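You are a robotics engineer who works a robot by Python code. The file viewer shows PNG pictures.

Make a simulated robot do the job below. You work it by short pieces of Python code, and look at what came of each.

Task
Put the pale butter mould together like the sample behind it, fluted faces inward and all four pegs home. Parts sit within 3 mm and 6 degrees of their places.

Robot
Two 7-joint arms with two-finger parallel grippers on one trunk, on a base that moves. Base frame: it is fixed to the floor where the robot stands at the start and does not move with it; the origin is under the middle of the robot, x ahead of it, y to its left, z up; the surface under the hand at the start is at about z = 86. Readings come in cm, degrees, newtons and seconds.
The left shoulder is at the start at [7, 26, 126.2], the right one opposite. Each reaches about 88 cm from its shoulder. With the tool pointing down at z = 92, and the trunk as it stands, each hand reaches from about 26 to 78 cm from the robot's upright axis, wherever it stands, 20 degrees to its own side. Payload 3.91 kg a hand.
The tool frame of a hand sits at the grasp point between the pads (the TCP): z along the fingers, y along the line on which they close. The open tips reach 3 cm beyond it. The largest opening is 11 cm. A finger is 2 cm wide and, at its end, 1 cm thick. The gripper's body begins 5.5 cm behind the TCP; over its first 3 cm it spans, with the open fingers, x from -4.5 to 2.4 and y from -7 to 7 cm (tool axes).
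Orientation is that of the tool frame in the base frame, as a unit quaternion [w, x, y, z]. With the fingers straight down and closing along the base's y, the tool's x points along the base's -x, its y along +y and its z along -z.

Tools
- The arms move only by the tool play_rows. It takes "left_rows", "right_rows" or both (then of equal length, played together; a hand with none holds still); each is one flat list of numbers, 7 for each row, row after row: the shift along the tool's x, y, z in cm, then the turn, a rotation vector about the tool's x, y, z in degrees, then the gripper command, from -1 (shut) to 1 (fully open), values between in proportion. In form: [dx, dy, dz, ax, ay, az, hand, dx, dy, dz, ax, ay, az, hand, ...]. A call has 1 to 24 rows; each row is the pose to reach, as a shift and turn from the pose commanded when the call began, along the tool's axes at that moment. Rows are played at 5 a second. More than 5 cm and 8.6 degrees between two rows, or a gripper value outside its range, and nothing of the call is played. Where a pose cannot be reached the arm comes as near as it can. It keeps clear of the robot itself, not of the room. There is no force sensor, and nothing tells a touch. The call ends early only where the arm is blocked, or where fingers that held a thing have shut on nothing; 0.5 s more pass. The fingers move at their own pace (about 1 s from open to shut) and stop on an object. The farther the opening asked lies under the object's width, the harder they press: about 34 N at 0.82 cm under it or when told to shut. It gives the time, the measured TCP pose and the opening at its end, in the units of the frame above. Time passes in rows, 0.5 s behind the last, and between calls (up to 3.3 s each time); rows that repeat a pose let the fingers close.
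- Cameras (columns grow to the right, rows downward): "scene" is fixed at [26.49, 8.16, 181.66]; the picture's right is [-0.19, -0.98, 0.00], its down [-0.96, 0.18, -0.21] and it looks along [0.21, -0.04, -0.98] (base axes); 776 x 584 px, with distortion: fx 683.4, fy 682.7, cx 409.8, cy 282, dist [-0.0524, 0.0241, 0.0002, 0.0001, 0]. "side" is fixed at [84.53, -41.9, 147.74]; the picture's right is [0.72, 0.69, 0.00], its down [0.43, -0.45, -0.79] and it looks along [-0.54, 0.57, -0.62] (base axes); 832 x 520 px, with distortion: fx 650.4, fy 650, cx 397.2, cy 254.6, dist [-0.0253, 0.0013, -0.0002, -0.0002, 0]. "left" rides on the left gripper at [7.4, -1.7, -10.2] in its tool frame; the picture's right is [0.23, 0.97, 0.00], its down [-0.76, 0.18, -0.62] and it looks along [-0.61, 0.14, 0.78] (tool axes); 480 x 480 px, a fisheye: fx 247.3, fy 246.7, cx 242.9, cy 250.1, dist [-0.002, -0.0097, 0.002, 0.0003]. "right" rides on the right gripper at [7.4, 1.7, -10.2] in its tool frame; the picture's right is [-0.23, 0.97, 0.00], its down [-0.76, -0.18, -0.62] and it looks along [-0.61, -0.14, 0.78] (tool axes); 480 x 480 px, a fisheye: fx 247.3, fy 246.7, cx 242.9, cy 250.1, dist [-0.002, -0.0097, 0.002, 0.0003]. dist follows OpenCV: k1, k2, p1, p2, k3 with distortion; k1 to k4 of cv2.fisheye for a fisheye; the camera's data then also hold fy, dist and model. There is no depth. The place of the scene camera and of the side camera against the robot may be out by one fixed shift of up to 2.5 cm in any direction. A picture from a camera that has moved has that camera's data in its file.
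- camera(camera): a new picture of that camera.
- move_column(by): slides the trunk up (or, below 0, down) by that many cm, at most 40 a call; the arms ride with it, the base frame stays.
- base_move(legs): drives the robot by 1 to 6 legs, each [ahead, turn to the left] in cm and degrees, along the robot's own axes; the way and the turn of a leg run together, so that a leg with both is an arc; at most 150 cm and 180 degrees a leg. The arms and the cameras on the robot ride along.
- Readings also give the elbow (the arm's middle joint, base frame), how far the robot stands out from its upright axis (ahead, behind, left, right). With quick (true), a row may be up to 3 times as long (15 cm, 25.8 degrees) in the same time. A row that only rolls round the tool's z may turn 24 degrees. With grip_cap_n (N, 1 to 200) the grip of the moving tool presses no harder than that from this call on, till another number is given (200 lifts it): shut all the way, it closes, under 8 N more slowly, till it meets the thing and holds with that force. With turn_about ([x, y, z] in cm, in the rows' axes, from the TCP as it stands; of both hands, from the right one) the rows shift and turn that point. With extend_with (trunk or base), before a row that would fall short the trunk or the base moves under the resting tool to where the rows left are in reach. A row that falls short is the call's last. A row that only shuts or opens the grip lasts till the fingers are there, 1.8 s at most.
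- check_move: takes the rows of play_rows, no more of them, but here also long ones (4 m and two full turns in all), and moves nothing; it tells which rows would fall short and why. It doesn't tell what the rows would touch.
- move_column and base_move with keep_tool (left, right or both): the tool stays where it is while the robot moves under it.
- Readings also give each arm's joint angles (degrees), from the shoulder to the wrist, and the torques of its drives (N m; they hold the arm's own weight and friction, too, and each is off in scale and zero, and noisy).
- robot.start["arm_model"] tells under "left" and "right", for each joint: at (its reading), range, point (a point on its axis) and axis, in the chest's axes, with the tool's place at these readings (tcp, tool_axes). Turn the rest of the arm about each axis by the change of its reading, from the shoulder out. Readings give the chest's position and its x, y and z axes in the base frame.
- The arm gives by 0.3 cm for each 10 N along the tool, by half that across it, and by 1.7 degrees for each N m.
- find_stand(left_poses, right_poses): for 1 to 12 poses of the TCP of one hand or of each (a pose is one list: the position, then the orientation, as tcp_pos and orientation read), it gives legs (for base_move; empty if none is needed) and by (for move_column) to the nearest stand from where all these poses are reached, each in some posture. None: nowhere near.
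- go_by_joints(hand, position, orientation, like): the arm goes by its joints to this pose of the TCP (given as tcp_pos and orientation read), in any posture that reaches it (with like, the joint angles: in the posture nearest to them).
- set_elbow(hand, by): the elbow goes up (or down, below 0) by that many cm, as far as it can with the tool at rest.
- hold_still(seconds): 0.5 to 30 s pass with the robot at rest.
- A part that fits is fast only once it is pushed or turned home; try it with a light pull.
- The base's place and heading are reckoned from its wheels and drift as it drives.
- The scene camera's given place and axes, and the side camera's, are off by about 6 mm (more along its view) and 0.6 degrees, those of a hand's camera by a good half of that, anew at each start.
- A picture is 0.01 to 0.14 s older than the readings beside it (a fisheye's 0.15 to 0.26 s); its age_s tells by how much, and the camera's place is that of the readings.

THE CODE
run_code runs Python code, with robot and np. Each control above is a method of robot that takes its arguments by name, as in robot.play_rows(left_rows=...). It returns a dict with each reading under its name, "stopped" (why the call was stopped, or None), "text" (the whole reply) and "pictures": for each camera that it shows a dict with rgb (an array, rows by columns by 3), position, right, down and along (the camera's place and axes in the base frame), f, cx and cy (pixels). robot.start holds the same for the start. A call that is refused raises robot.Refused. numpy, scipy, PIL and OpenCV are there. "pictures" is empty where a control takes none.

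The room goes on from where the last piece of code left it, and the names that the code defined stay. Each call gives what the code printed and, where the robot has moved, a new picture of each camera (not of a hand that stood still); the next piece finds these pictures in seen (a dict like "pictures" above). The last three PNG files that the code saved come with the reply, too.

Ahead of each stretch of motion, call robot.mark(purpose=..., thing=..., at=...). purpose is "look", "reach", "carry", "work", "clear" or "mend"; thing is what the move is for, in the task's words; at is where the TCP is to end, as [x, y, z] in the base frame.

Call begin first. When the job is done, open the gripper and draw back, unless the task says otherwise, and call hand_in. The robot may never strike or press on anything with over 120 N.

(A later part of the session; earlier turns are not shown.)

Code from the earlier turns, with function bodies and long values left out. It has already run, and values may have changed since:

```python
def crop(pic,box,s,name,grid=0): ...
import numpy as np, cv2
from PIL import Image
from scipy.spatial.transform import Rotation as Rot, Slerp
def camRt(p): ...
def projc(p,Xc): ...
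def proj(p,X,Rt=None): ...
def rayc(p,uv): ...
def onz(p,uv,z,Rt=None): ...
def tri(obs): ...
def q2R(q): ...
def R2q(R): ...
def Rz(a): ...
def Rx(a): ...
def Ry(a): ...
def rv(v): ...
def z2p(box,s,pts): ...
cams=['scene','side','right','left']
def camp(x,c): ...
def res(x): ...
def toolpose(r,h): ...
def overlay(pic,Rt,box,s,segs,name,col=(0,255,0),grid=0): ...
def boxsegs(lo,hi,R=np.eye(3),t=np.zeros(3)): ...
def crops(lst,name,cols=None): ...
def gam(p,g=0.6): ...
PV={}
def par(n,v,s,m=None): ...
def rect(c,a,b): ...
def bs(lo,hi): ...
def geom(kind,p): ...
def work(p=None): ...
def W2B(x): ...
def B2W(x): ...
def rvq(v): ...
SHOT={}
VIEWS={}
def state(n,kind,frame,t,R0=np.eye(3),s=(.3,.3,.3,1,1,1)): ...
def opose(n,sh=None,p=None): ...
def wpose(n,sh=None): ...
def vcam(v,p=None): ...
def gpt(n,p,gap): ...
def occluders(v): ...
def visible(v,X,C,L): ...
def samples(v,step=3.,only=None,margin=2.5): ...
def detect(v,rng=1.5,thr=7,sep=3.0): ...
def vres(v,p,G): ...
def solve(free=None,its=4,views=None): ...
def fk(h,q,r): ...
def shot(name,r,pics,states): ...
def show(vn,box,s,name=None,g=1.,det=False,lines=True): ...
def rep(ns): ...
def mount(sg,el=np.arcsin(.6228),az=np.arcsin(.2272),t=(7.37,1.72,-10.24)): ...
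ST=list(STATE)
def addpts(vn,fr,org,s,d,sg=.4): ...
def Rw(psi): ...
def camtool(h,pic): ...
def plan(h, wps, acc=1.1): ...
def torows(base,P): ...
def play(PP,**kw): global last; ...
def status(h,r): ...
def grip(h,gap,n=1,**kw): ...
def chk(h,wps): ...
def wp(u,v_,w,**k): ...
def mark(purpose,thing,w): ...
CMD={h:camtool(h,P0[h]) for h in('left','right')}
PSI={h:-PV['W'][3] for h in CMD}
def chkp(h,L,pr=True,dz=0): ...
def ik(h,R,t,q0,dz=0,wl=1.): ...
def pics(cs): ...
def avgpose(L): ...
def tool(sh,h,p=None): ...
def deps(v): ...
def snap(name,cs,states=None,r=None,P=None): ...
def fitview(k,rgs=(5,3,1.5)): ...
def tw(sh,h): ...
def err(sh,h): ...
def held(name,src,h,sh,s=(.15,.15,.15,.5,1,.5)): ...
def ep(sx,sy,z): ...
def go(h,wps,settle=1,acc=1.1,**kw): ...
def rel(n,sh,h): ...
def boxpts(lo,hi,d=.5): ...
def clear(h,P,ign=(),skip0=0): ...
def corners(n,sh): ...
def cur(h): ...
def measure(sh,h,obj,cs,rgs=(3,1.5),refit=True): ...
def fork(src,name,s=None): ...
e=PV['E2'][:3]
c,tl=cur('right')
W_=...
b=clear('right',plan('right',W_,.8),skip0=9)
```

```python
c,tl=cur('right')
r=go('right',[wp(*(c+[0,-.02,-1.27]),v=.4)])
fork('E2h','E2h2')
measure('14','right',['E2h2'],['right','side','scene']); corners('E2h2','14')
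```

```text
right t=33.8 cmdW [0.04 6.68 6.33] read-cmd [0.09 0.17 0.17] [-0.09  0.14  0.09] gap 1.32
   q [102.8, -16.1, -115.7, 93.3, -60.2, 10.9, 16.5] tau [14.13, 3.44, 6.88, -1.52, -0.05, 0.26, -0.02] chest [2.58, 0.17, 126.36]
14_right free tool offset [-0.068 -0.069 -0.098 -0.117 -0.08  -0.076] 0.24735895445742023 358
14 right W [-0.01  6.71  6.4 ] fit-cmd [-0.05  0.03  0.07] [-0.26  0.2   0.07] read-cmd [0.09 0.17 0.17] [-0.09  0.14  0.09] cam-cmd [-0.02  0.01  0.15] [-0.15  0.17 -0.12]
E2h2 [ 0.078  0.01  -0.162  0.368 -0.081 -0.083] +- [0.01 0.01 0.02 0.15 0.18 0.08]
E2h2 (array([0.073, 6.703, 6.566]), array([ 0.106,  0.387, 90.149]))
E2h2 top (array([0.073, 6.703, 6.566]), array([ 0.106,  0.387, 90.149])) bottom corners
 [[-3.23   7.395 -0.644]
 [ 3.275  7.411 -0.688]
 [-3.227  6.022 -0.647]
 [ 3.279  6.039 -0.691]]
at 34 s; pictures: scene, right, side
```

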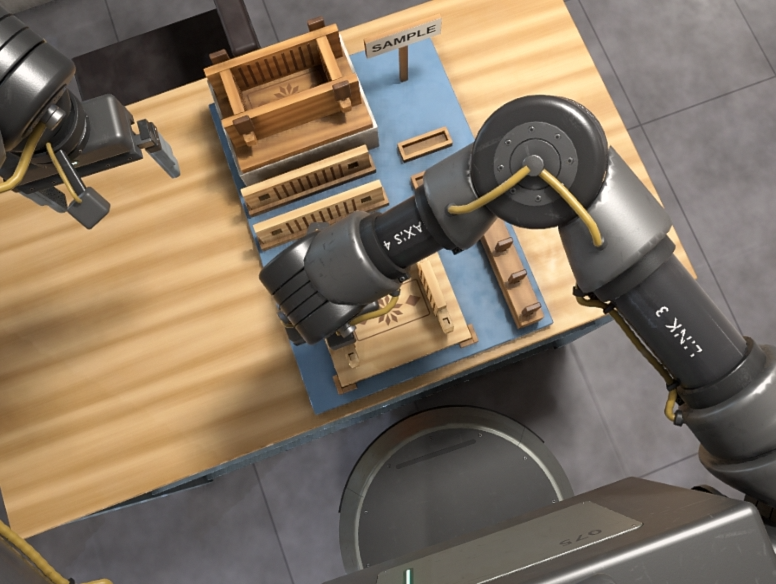

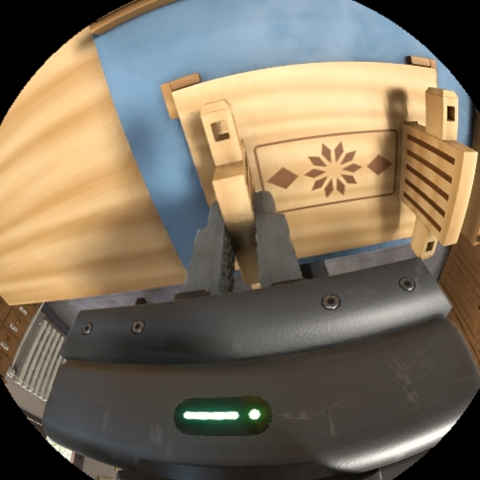

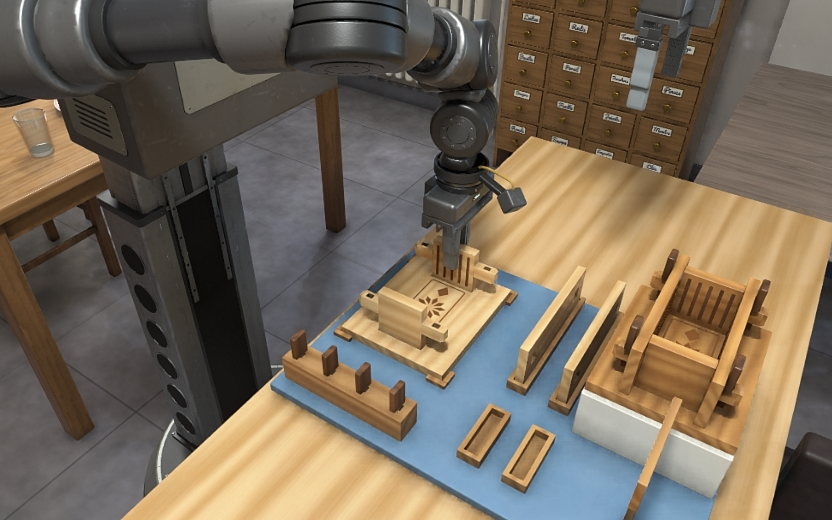

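```python
mark('clear','end board in the left groove',(-7.4,-21,13))
r=grip('right',3.0)
state('El','E','W',(0.05,6.7,6.56),Rz(90),s=(.2,.2,.2,1,1,1.5)); ST[ST.index('E2h2')]='El'
c,tl=cur('right'); e=PV['S1'][:3]
WR=[wp(c[0],c[1],9.3,v=2),wp(c[0],c[1],13,v=3,r=3),wp(-7.4,-21,13,psi=-270,tilt=(0,0,0),v=3.5,gap=2.4)]
WL=[wp(e[0],e[1],15,psi=-90,tilt=(0,0,0),gap=2.8,r=5),wp(e[0],e[1],e[2]+4.3,v=1.8)]
PR,PL=plan('right',WR),plan('left',WL)
b1=clear('right',PR); b2=clear('left',PL)
PL=[(CMD['left'][0],CMD['left'][1],11.,PSI['left'])]*3+PL+[PL[-1]]
N=max(len(PR),len(PL)); PR+= [PR[-1]]*(N-len(PR)); PL+=[PL[-1]]*(N-len(PL))
t=robot.check_move(left_rows=torows(CMD['left'],PL),right_rows=torows(CMD['right'],PR))['text']; print(N,t)
assert t.startswith('every') and min(v[0] for v in list(b1.values())+list(b2.values()))>.5
mark('reach','first side board',(e[0],e[1],5.4))
r=play({'left':PL,'right':PR})
snap('15',cams); V=['15_'+c for c in cams]
fitview('15_left',(6,4,2.5,1.5)); fitview('15_right',(4,2.5,1.5))
for rg in (2,1.3):
    for k in V: detect(VIEWS[k],{'El':rg,'Er':rg})
    solve(['El','Er','t_15_left','t_15_right'],3,V+['11_side','11_scene','13_right'])
tw('15','left'); tw('15','right'); print(wpose('El'),wpose('Er')); rel('S1','15','left')
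show('15_left',(20,0,460,310),3,'a.png');
crops([(gam(VIEWS['15_side']['pic'],.7),(490,170,650,340),7)],'b.png')
crops([(gam(VIEWS['15_left']['pic'],.7),(140,150,340,320),6)],'c.png')
```

```text
right t=34.6 cmdW [0.04 6.68 6.33] read-cmd [ 0.08  0.01 -0.05] [-0.09  0.14  0.09] gap 3.02
   q [102.7, -16.0, -115.8, 93.4, -60.2, 10.7, 16.5] tau [15.83, 4.51, 7.42, -1.33, -0.3, 0.02, -0.04] chest [2.58, 0.18, 126.35]
16 rows; clearances [(('fing', 'El'), (0.79, 0.3))]
15 rows; clearances [(('fing', 'S1'), (1.54, 15.0))]
19 every row is in reach
left t=38.6 cmdW [15.99  4.    9.79] read-cmd [ 0.05 -0.19 -0.14] [ 0.24 -0.1   0.09] gap 2.80
   q [107.1, -0.2, -127.2, 79.8, -56.0, 22.9, 84.2] tau [23.46, 2.26, 4.92, -4.92, 0.19, 0.27, -0.15] chest [2.58, 0.15, 126.37]
right t=38.6 cmdW [ -7.4 -21.   13. ] read-cmd [0.07 0.13 0.  ] [ 0.15 -0.18 -0.08] gap 2.42
   q [110.8, 27.7, -113.0, 142.4, -67.6, 1.2, 108.4] tau [13.76, -1.27, 6.63, -0.51, -0.22, 0.12, -0.01] chest [2.58, 0.15, 126.37]
15_left free tool offset [-0.077 -0.122  0.205 -0.047  0.062  0.091] 0.25289777272619124 753
15_right free tool offset [-0.049 -0.118 -0.013 -0.054 -0.068 -0.089] 0.18491804063996561 242
15 left W [15.9   3.79  9.85] fit-cmd [-0.1  -0.21  0.05] [ 0.22 -0.12  0.01] read-cmd [ 0.05 -0.19 -0.14] [ 0.24 -0.1   0.09] cam-cmd [ 0.01 -0.04 -0.07] [ 0.1  -0.12  0.06]
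15 right W [ -7.45 -21.04  13.02] fit-cmd [-0.05 -0.04  0.02] [ 0.12 -0.1  -0.  ] read-cmd [0.07 0.13 0.  ] [ 0.15 -0.18 -0.08] cam-cmd [-0.02 -0.03  0.08] [ 0.18 -0.07 -0.1 ]
(array([0.057, 6.678, 6.555]), array([ 0.203,  0.078, 90.131])) (array([-0.036, -6.64 ,  6.573]), array([  0.068,   0.019, -89.905]))
S1 in tool [0.192 0.087 4.354] [ 0.214 -0.18  -0.03 ]
at 39 s; pictures: scene, right, left, side, a.png, b.png, c.png
```

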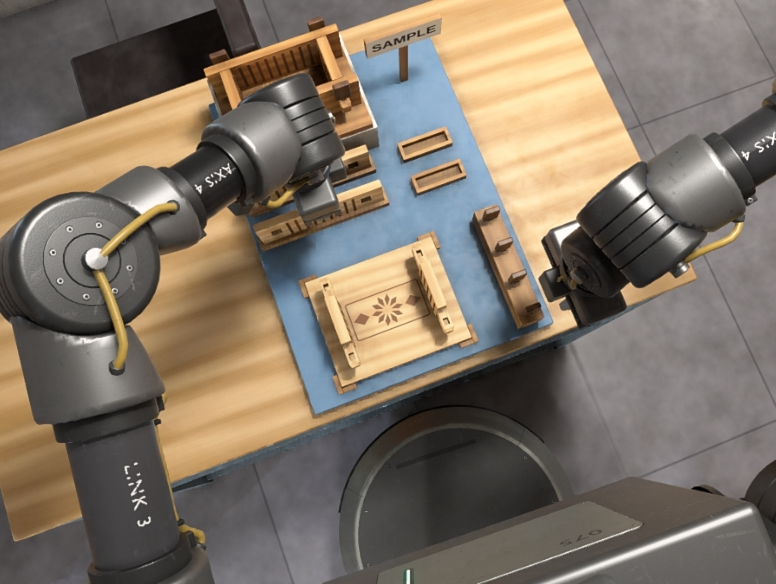

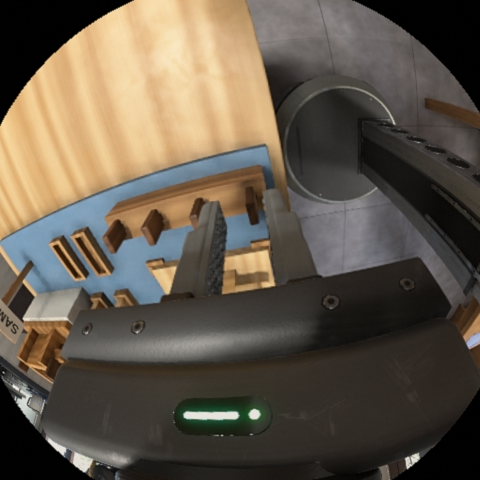

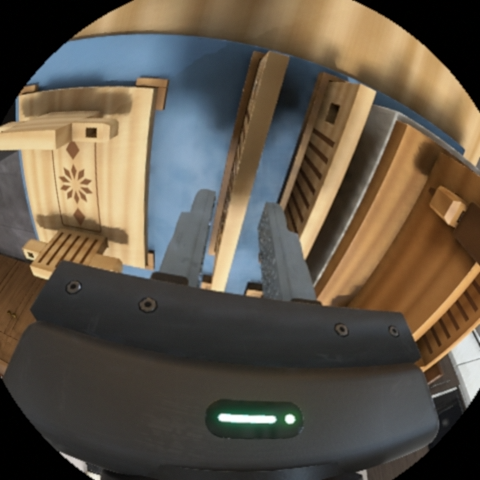

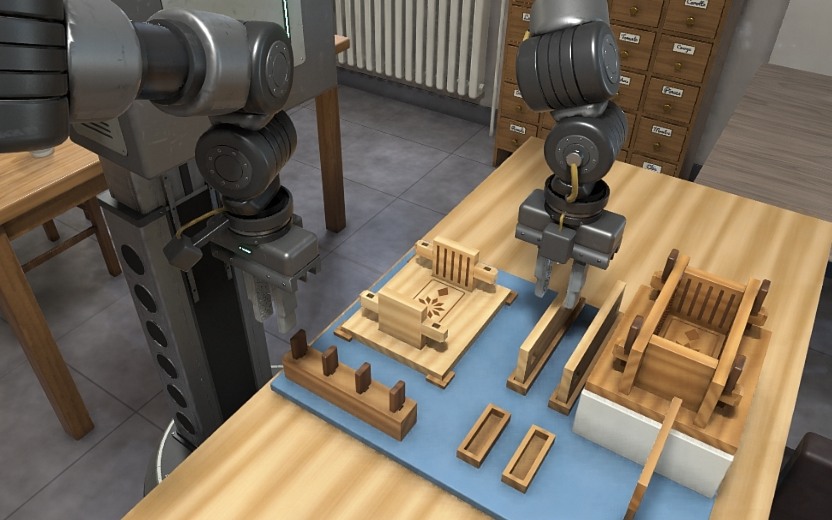

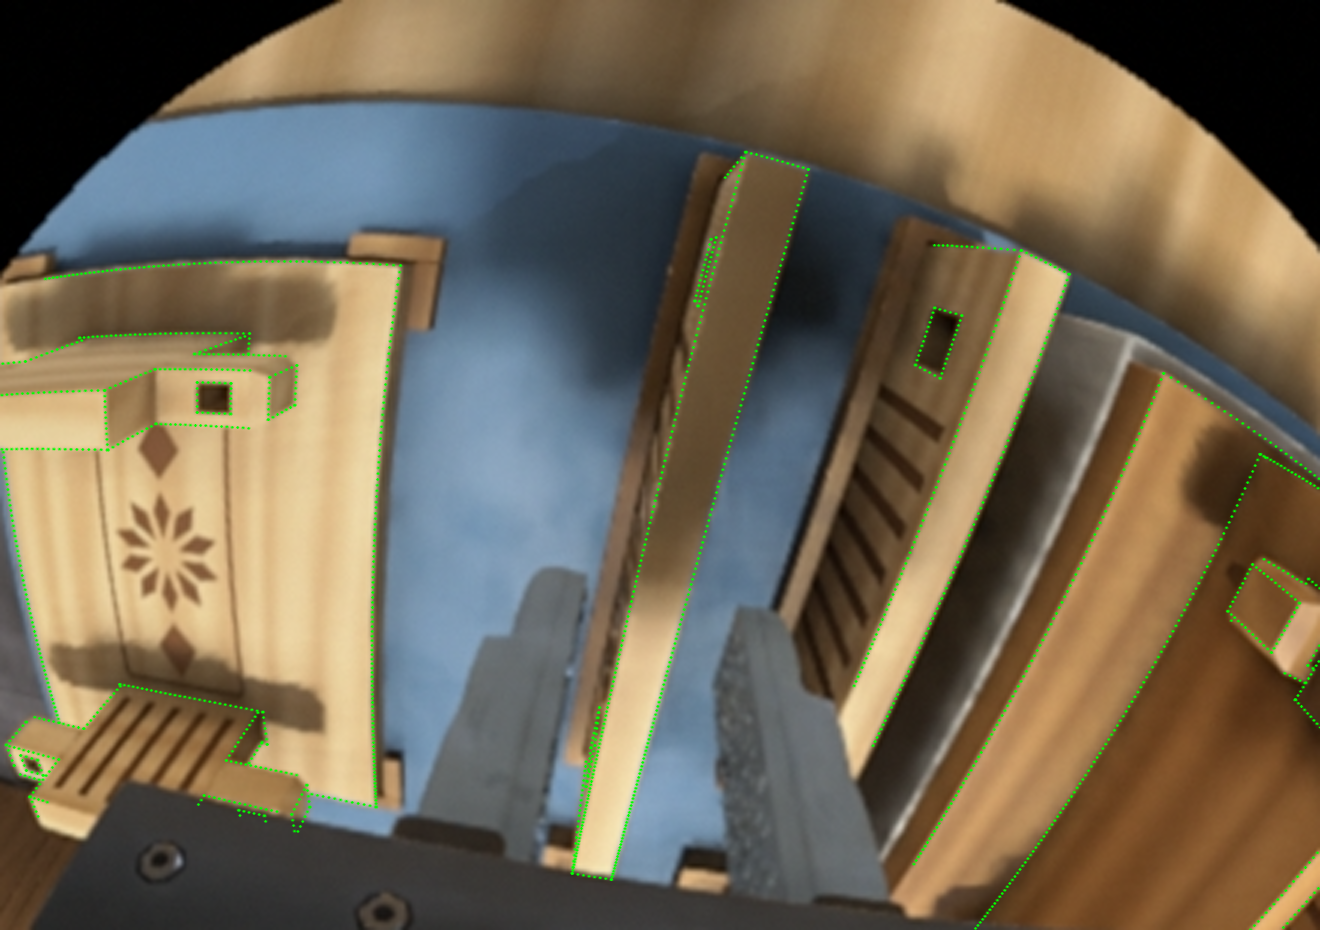

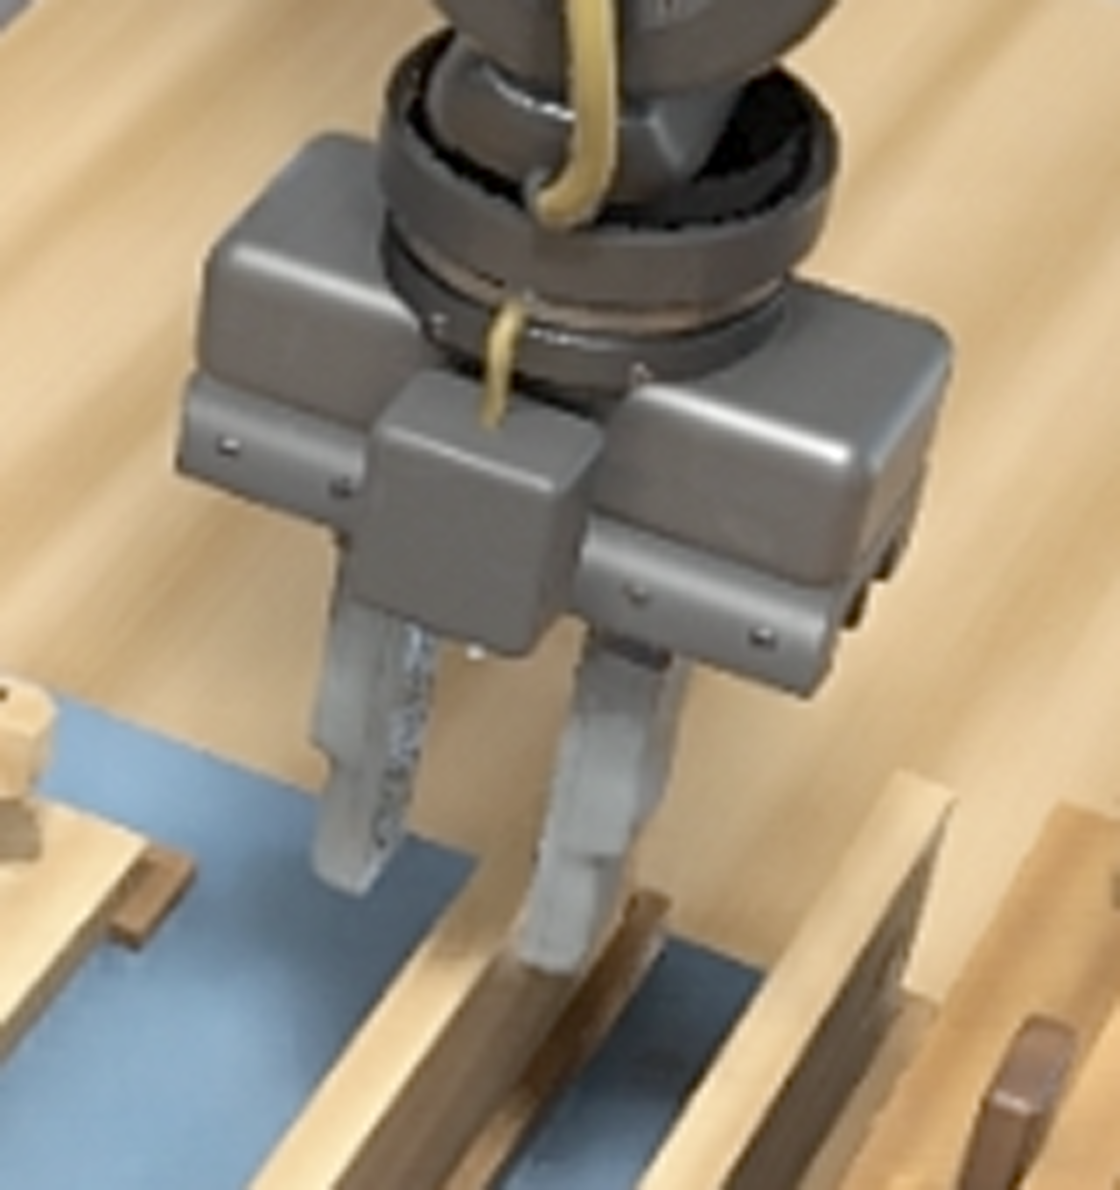

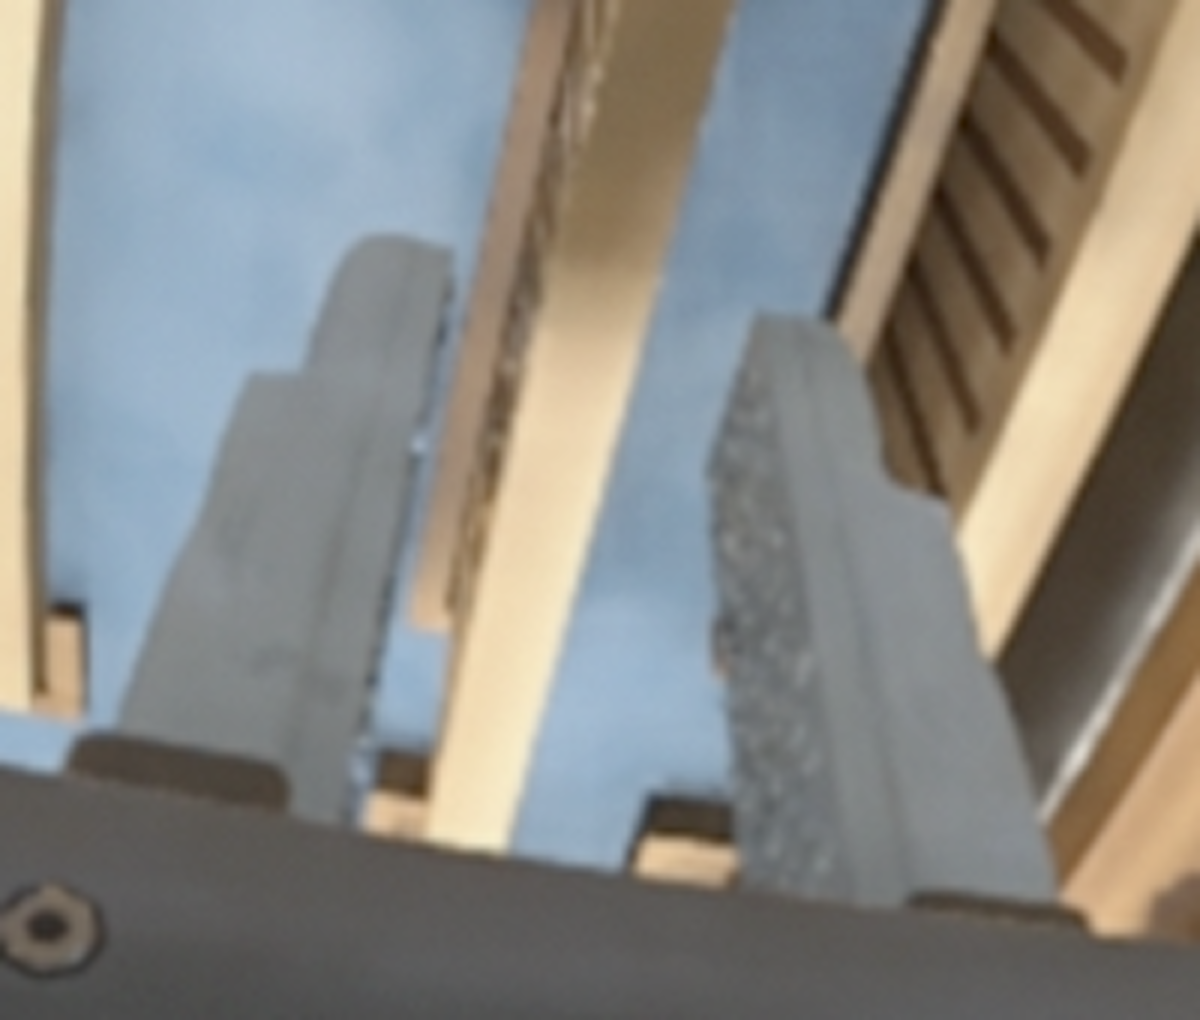

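```python
addpts('15_left','left',(140,150),6,[(('tip',1,-1),(453,247)),(('tip',1,1),(756,312)),(('tip',-1,1),(706,455))])
addpts('15_side','left',(490,170),7,[(('s1',-1,-1),(228,446)),(('s2',-1,-1),(342,487)),(('s2',-1,1),(637,592)),(('s1',-1,1),(763,637)),(('r0',-1,1),(808,699)),(('r0',-1,-1),(174,469)),(('tip',-1,-1),(366,897)),(('tip',-1,1),(516,958))],.5)
VIEWS.pop('10_scene'); VIEWS.pop('14_scene')
for k in VIEWS:
    if k.startswith('15'): detect(VIEWS[k],1.3)
solve(its=2)
rep(['W','c_left','arm_left','c_right','dE','dS','dB','S1','S2','El','Er']); tw('15','left'); rel('S1','15','left')
R,t=tool('15','left'); e=PV['S1'][:3]; c,tl=cur('left')
d=np.array([e[0],e[1],5.3])-B2W(t); dr=Rot.from_matrix(Rw(-90+PV['S1'][5])@R.T).as_rotvec(degrees=True)@work()[0]; print(d,dr)
assert abs(d[:2]).max()<.4 and abs(dr).max()<.7
r=go('left',[wp(*(c+d),tilt=tl+dr,v=1.5)],settle=0)
r=grip('left',0,2)
snap('16',['left','side','scene']); V=['16_left','16_side','16_scene']; VIEWS['16_left']['skip'].add('S1'); fitview('16_left',(3,1.5)); tw('16','left'); rel('S1','16','left')
held('S1h','S1','left','16',s=(.2,.03,.2,.25,1,.25)); SHOT['16']['states']=list(ST)
for rg in (2.5,1.5):
    for k in V: detect(VIEWS[k],{'S1h':rg})
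    solve(['S1h','t_16_left'],3,V)
rep(['S1h']); print(wpose('S1h','16'))
```

```text
W [43.822  6.734 88.999  9.88 ] +- [0.03 0.03 0.04 0.06]
c_left [-0.126  0.032  0.117 -0.286  0.386  0.334] +- [0.06 0.07 0.06 0.01 0.01 0.04]
arm_left [-0.052 -0.029  0.     0.002  0.054  0.003] +- [0.05 0.05 0.05 0.07 0.07 0.08]
c_right [ 0.089  0.404 -0.058 -0.393 -0.248  0.275] +- [0.03 0.04 0.04 0.01 0.01 0.04]
dE [0.688 3.255 7.228 1.976 3.734 6.397 5.98  0.176 4.988 0.369 0.479] +- [0.   0.   0.01 0.   0.01 0.01 0.3  0.   0.01 0.   0.  ]
dS [0.574 9.186 6.543 6.695 0.779 2.808 0.919] +- [0.   0.01 0.01 0.01 0.01 0.01 0.01]
dB [7.788 9.594 3.381 6.695 0.761] +- [0.01 0.01 0.   0.01 0.  ]
S1 [15.991  4.003  5.487  0.015  0.071  0.049] +- [0.02 0.01 0.01 0.04 0.08 0.03]
S2 [21.489  4.012  5.494 -0.005 -0.026  0.05 ] +- [0.02 0.01 0.01 0.04 0.08 0.03]
El [0.059 6.669 6.555 0.199 0.06  0.174] +- [0.01 0.01 0.01 0.15 0.12 0.07]
Er [-0.024 -6.654  6.582  0.217  0.044  0.001] +- [0.01 0.01 0.01 0.09 0.04 0.05]
15 left W [15.89  3.78  9.84] fit-cmd [-0.09 -0.2   0.04] [ 0.22 -0.07  0.03] read-cmd [ 0.05 -0.19 -0.14] [ 0.24 -0.1   0.09] cam-cmd [ 0.01 -0.04 -0.07] [ 0.1  -0.12  0.06]
S1 in tool [0.204 0.097 4.352] [ 0.146 -0.204 -0.007]
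[ 0.102  0.22  -4.538] [-0.22   0.075  0.007]
left t=40.0 cmdW [16.09  4.2   5.26] read-cmd [-0.05  0.03 -0.17] [-0.12 -0.21  0.08] gap 2.80
   q [100.9, 0.5, -126.0, 76.9, -56.6, 18.4, 81.4] tau [24.21, 1.85, 5.15, -4.46, 0.22, 0.29, -0.22] chest [2.57, 0.14, 126.29]
left t=41.0 cmdW [16.09  4.2   5.26] read-cmd [-0.05  0.01 -0.15] [-0.12 -0.21  0.08] gap 1.14
   q [100.9, 0.5, -126.0, 76.8, -56.6, 18.4, 81.4] tau [23.43, 2.15, 5.09, -4.45, 0.17, 0.4, -0.21] chest [2.55, 0.11, 126.29]
16_left free tool offset [ 0.001 -0.09   0.01   0.07   0.088  0.018] 0.18369989842938142 438
16 left W [16.05  4.12  5.19] fit-cmd [-0.04 -0.09 -0.08] [-0.04 -0.02  0.08] read-cmd [-0.05  0.01 -0.15] [-0.12 -0.21  0.08] cam-cmd [ 0.11  0.03 -0.02] [-0.16 -0.07  0.12]
S1 in tool [-0.115 -0.056 -0.3  ] [0.015 0.273 0.054]
S1h [-0.103 -0.004 -0.305  0.03   0.28   0.049] +- [0.01 0.01 0.03 0.13 0.17 0.04]
(array([16.041,  4.015,  5.493]), array([0.007, 0.075, 0.055]))
at 41 s; pictures: scene, left, side
```

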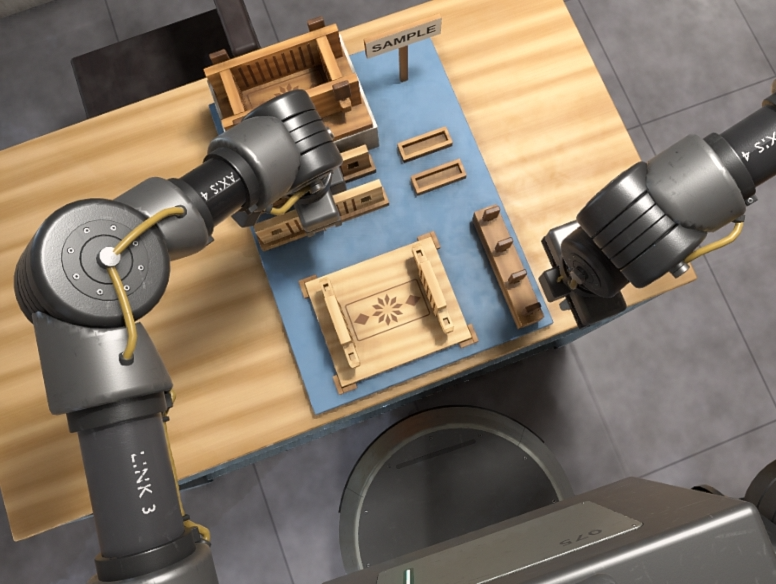

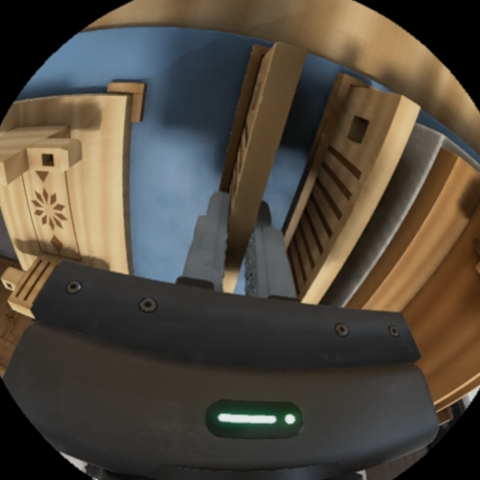

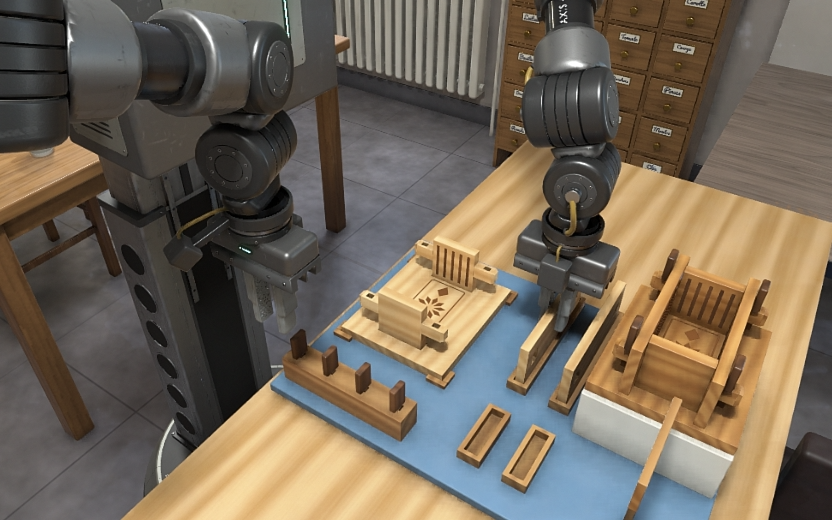

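```python
c,tl=cur('left'); p,a=wpose('S1h','16'); off=c-p
tg=np.array([7.55,0.01,6.75])+off
W_=[wp(c[0],c[1],c[2]+1.7,v=1.),wp(c[0],c[1],c[2]+3.2,v=1.8,r=1.5),wp(tg[0]+.8,tg[1],c[2]+3.0,v=2.2,r=1.5),wp(*tg,v=.8)]
b=clear('left',plan('left',W_,.8),skip0=9); chk('left',W_)
mark('carry','side board onto the far tenons',(3.85,0.1,6.3))
r=go('left',W_,acc=.8)
measure('17','left',['S1h'],['left','side','scene'],(4,2.5,1.5))
def mort(n,sh,sg):
    R,t=opose(n,sh); d=PV['dS']; e=PV['dE']
    M=sorted([B2W(t+R@[-d[0],s*d[3],-d[5]]) for s in(1,-1)],key=lambda a:a[1]); Bt=sorted([B2W(t+R@[0,s*d[1],-d[2]]) for s in(1,-1)],key=lambda a:a[1])
    for m,bt,k in zip(M,Bt,[x for q in('Er','El') for x in ST if x.startswith(q)]):
        Re,te=opose(k); T=max([B2W(te+Re@[0,s*e[5],-(e[3]+e[4])/2]) for s in(1,-1)],key=lambda a:a[0]*sg); print(k,'tenon',T,'mortise-tenon',m-T,'bottom',bt)
mort('S1h','17',1)
show('17_left',(60,0,400,310),4,'a.png'); show('17_side',(350,200,530,380),6,'b.png');
Image.fromarray(np.hstack([show('16_left',(335,100,385,160),12,g=.7),show('6_right',(160,0,210,60),12,g=.7)])).save('c.png')
```

```text
10 rows; clearances [(('S1h', 'B'), (0.27, 10.0)), (('S1h', 'El'), (0.56, 10.0)), (('S1h', 'Er'), (0.64, 10.0)), (('S1h', 'fix1'), (1.37, 3.3)), (('S1h', 'fix5'), (1.62, 10.0))]
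9 rows
every row is in reach
left t=43.4 cmdW [7.59 0.2  6.52] read-cmd [-0.11 -0.05 -0.06] [-0.12 -0.21  0.08] gap 1.14
   q [102.6, -1.0, -119.2, 93.9, -59.6, 10.6, 97.5] tau [21.71, 1.8, 6.06, -4.1, 0.12, 0.45, -0.24] chest [2.55, 0.11, 126.28]
17_left free tool offset [ 0.054 -0.115  0.088  0.058  0.134  0.039] 0.2671777792000081 466
17 left W [7.5  0.01 6.57] fit-cmd [-0.1  -0.19  0.05] [-0.02 -0.08  0.1 ] read-cmd [-0.11 -0.05 -0.06] [-0.12 -0.21  0.08] cam-cmd [-0.02 -0.04 -0.02] [-0.18 -0.14  0.17]
S1h [-0.135 -0.029 -0.305  0.149  0.646  0.197] +- [0.01 0.01 0.02 0.09 0.18 0.04]
S1h (array([ 7.47 , -0.126,  6.876]), array([ 0.403,  0.141, -0.081]))
Er tenon [ 6.371 -6.644  3.722] mortise-tenon [ 0.508 -0.157  0.3  ] bottom [ 7.44  -9.265  0.268]
El tenon [6.454 6.698 3.693] mortise-tenon [ 0.445 -0.109  0.423] bottom [7.467 9.106 0.397]
at 43 s; pictures: scene, left, side, a.png, b.png, c.png
```

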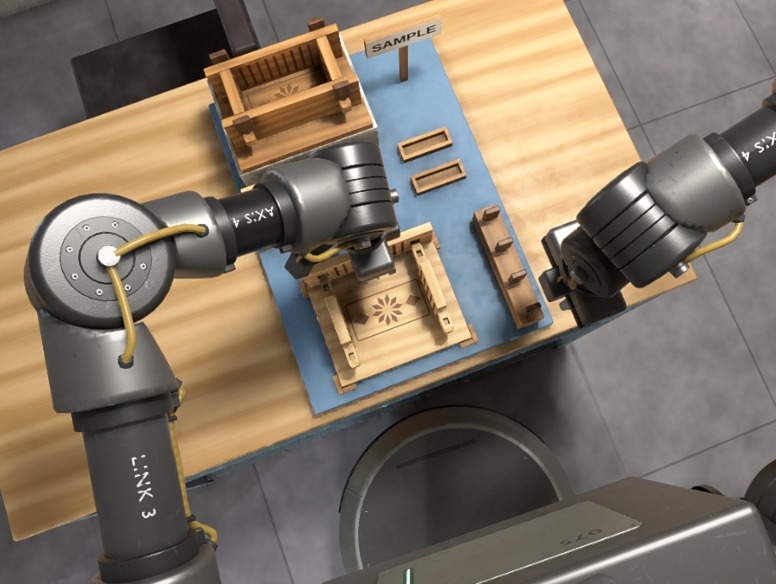

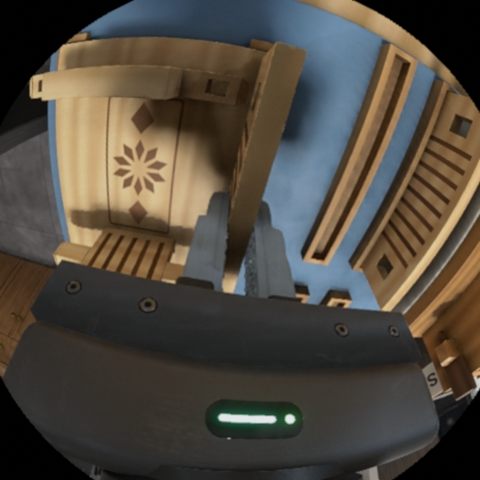

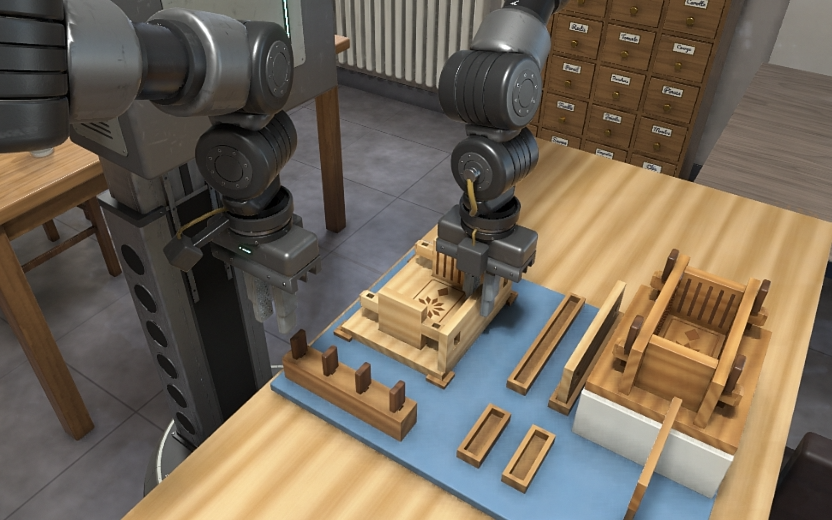

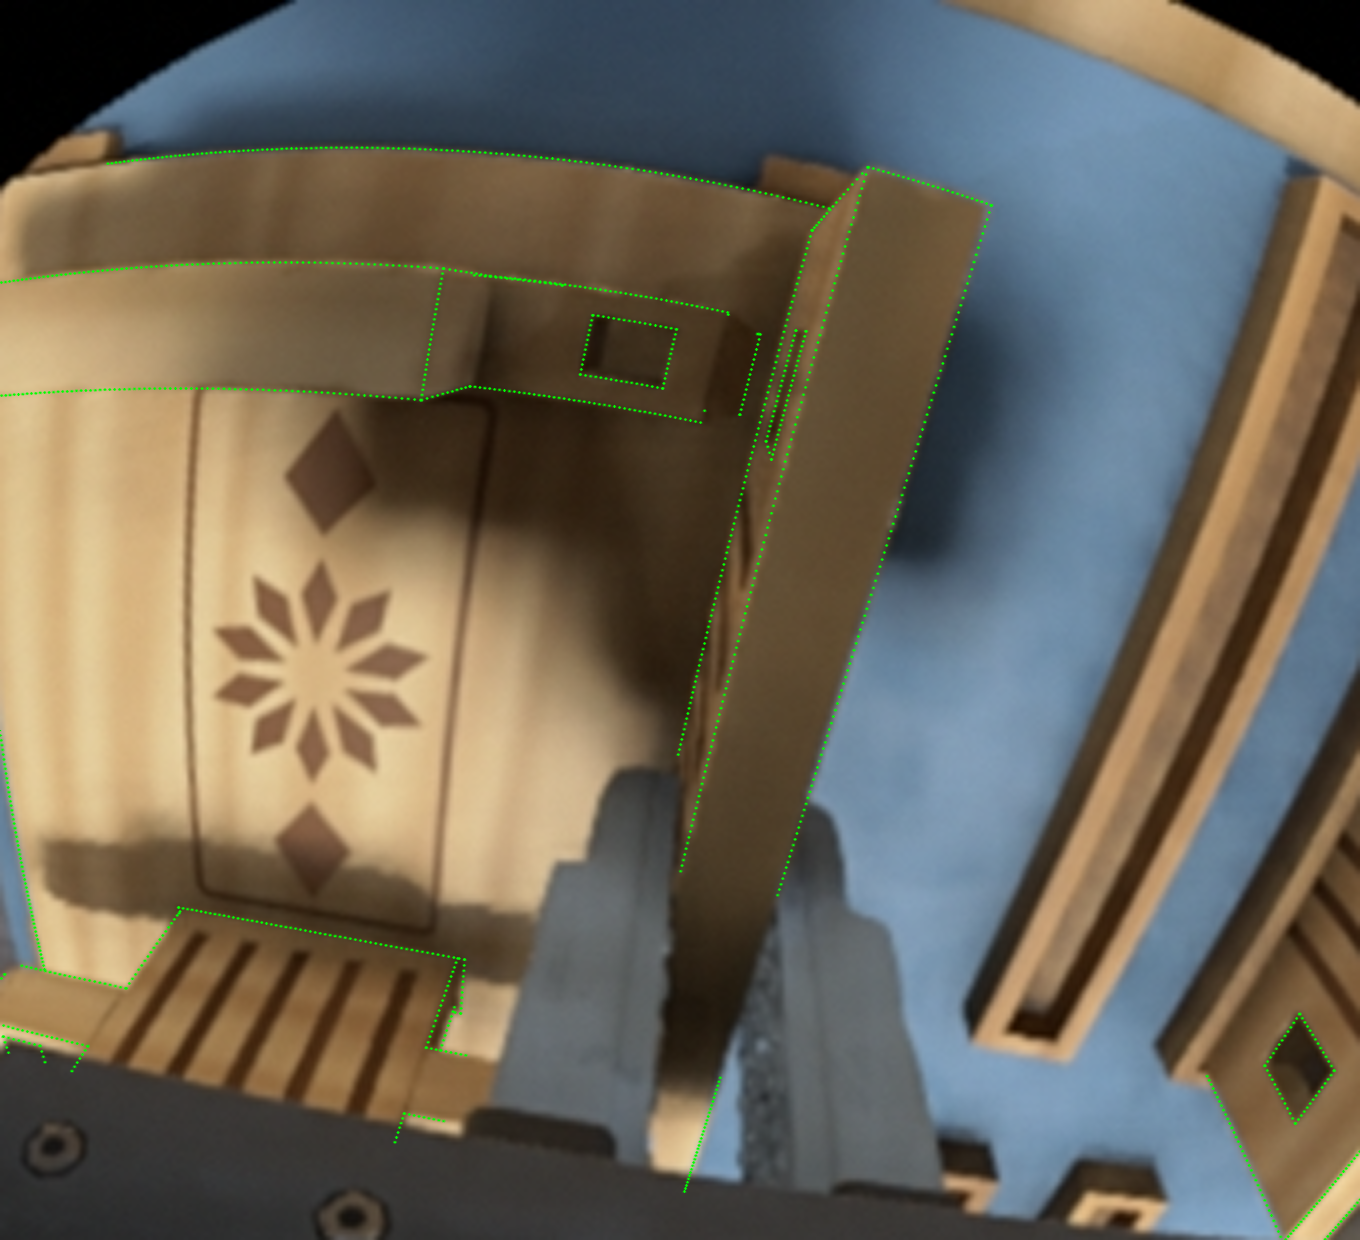

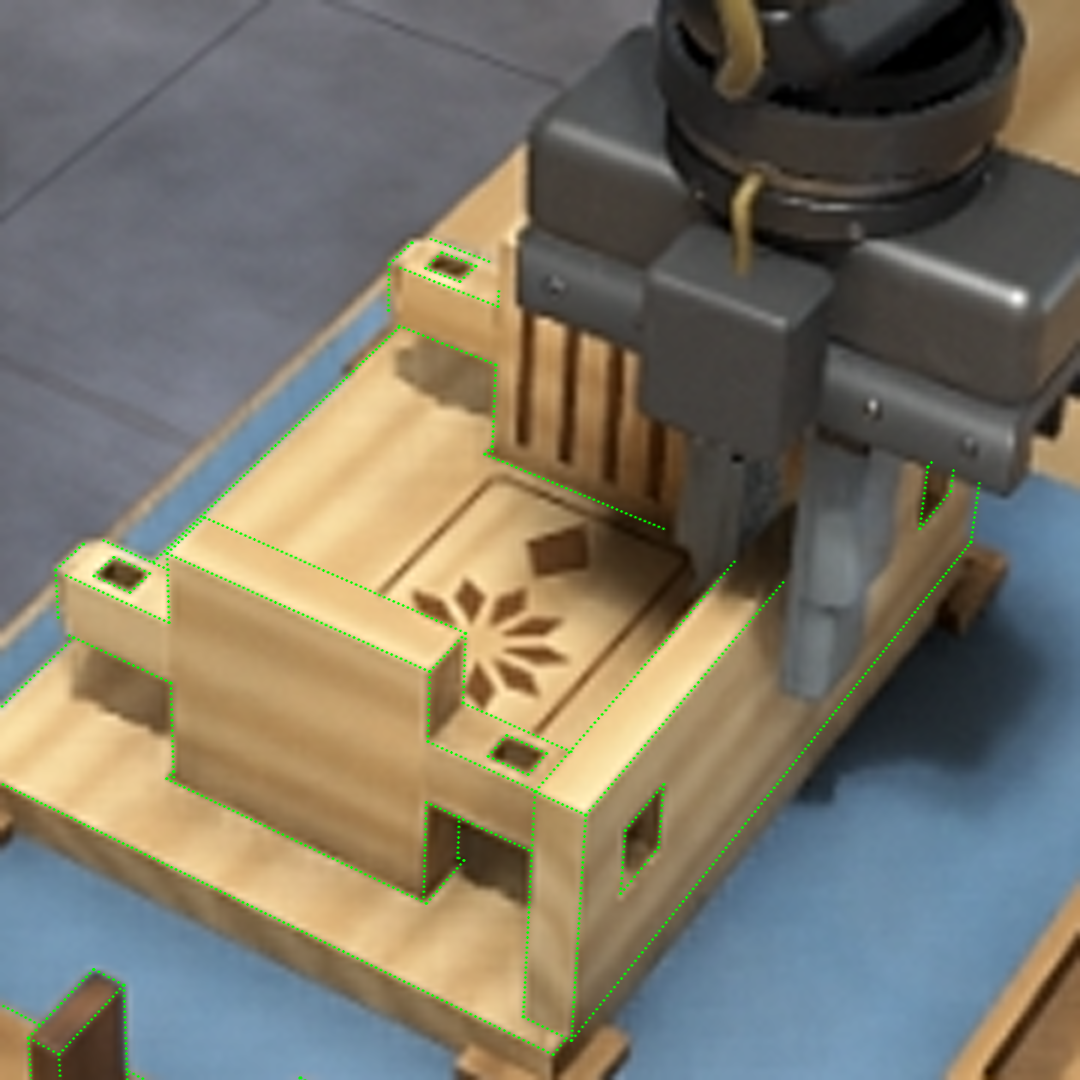

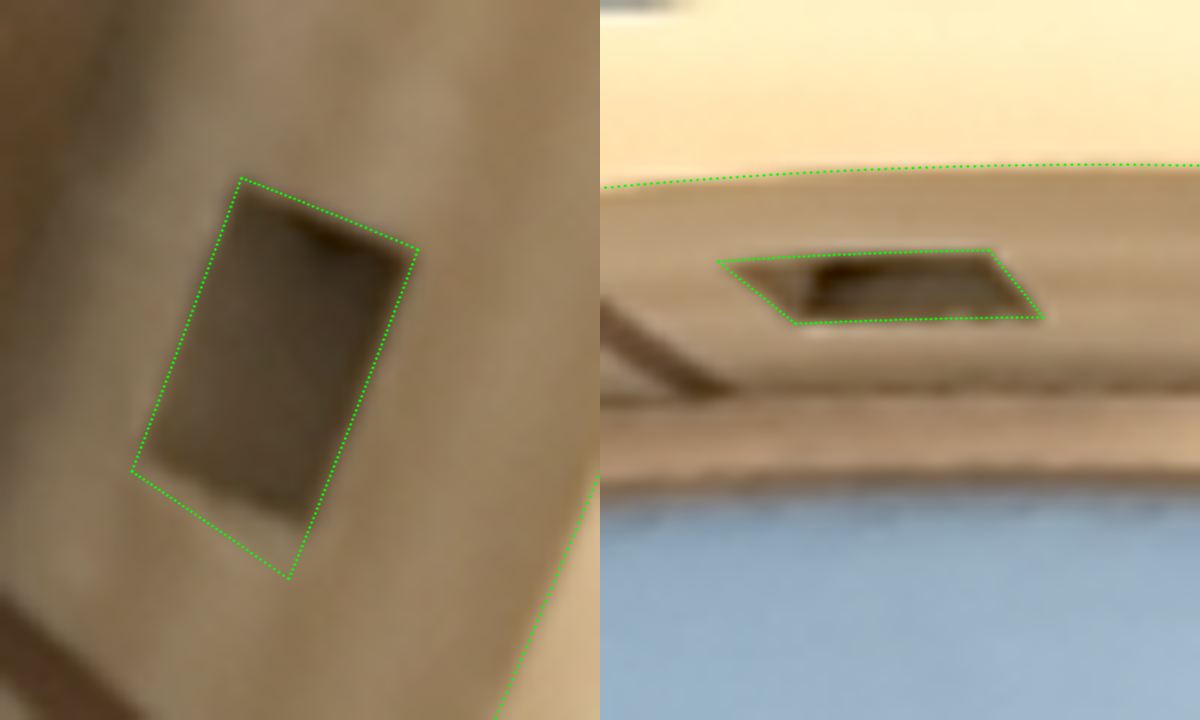

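```python
c,tl=cur('left')
r=go('left',[wp(*(c+[-.3,.14,-.27]),tilt=tl+[-.3,-.05,-.1],v=.3),wp(*(c+[-.6,.14,-.28]),v=.3)])
fork('S1h','S1h2')
measure('18','left',['S1h2'],['left','side','scene']); mort('S1h2','18',1)
show('18_left',(130,30,330,170),6,'a.png',g=.6);
```

```text
left t=44.4 cmdW [6.99 0.34 6.24] read-cmd [-0.02 -0.1   0.01] [ 0.18 -0.16  0.18] gap 1.14
   q [102.4, -0.7, -119.0, 95.3, -59.6, 9.6, 98.4] tau [19.68, 1.37, 5.61, -2.75, 0.24, 0.74, -0.2] chest [2.54, 0.11, 126.28]
18_left free tool offset [ 0.125 -0.029  0.037 -0.014  0.069  0.028] 0.21557807256486744 424
18 left W [7.06 0.2  6.31] fit-cmd [ 0.07 -0.14  0.06] [ 0.26 -0.17  0.17] read-cmd [-0.02 -0.1   0.01] [ 0.18 -0.16  0.18] cam-cmd [ 0.04 -0.03  0.05] [ 0.2  -0.23  0.22]
S1h2 [-0.141 -0.067 -0.381  0.009  0.725  0.384] +- [0.01 0.01 0.03 0.09 0.18 0.04]
S1h2 (array([6.995, 0.059, 6.687]), array([ 0.469, -0.139, -0.292]))
Er tenon [ 6.371 -6.644  3.722] mortise-tenon [0.023 0.033 0.101] bottom [ 6.964 -9.073  0.069]
El tenon [6.454 6.698 3.693] mortise-tenon [0.009 0.081 0.24 ] bottom [7.058 9.298 0.219]
at 44 s; pictures: scene, left, side, a.png
```

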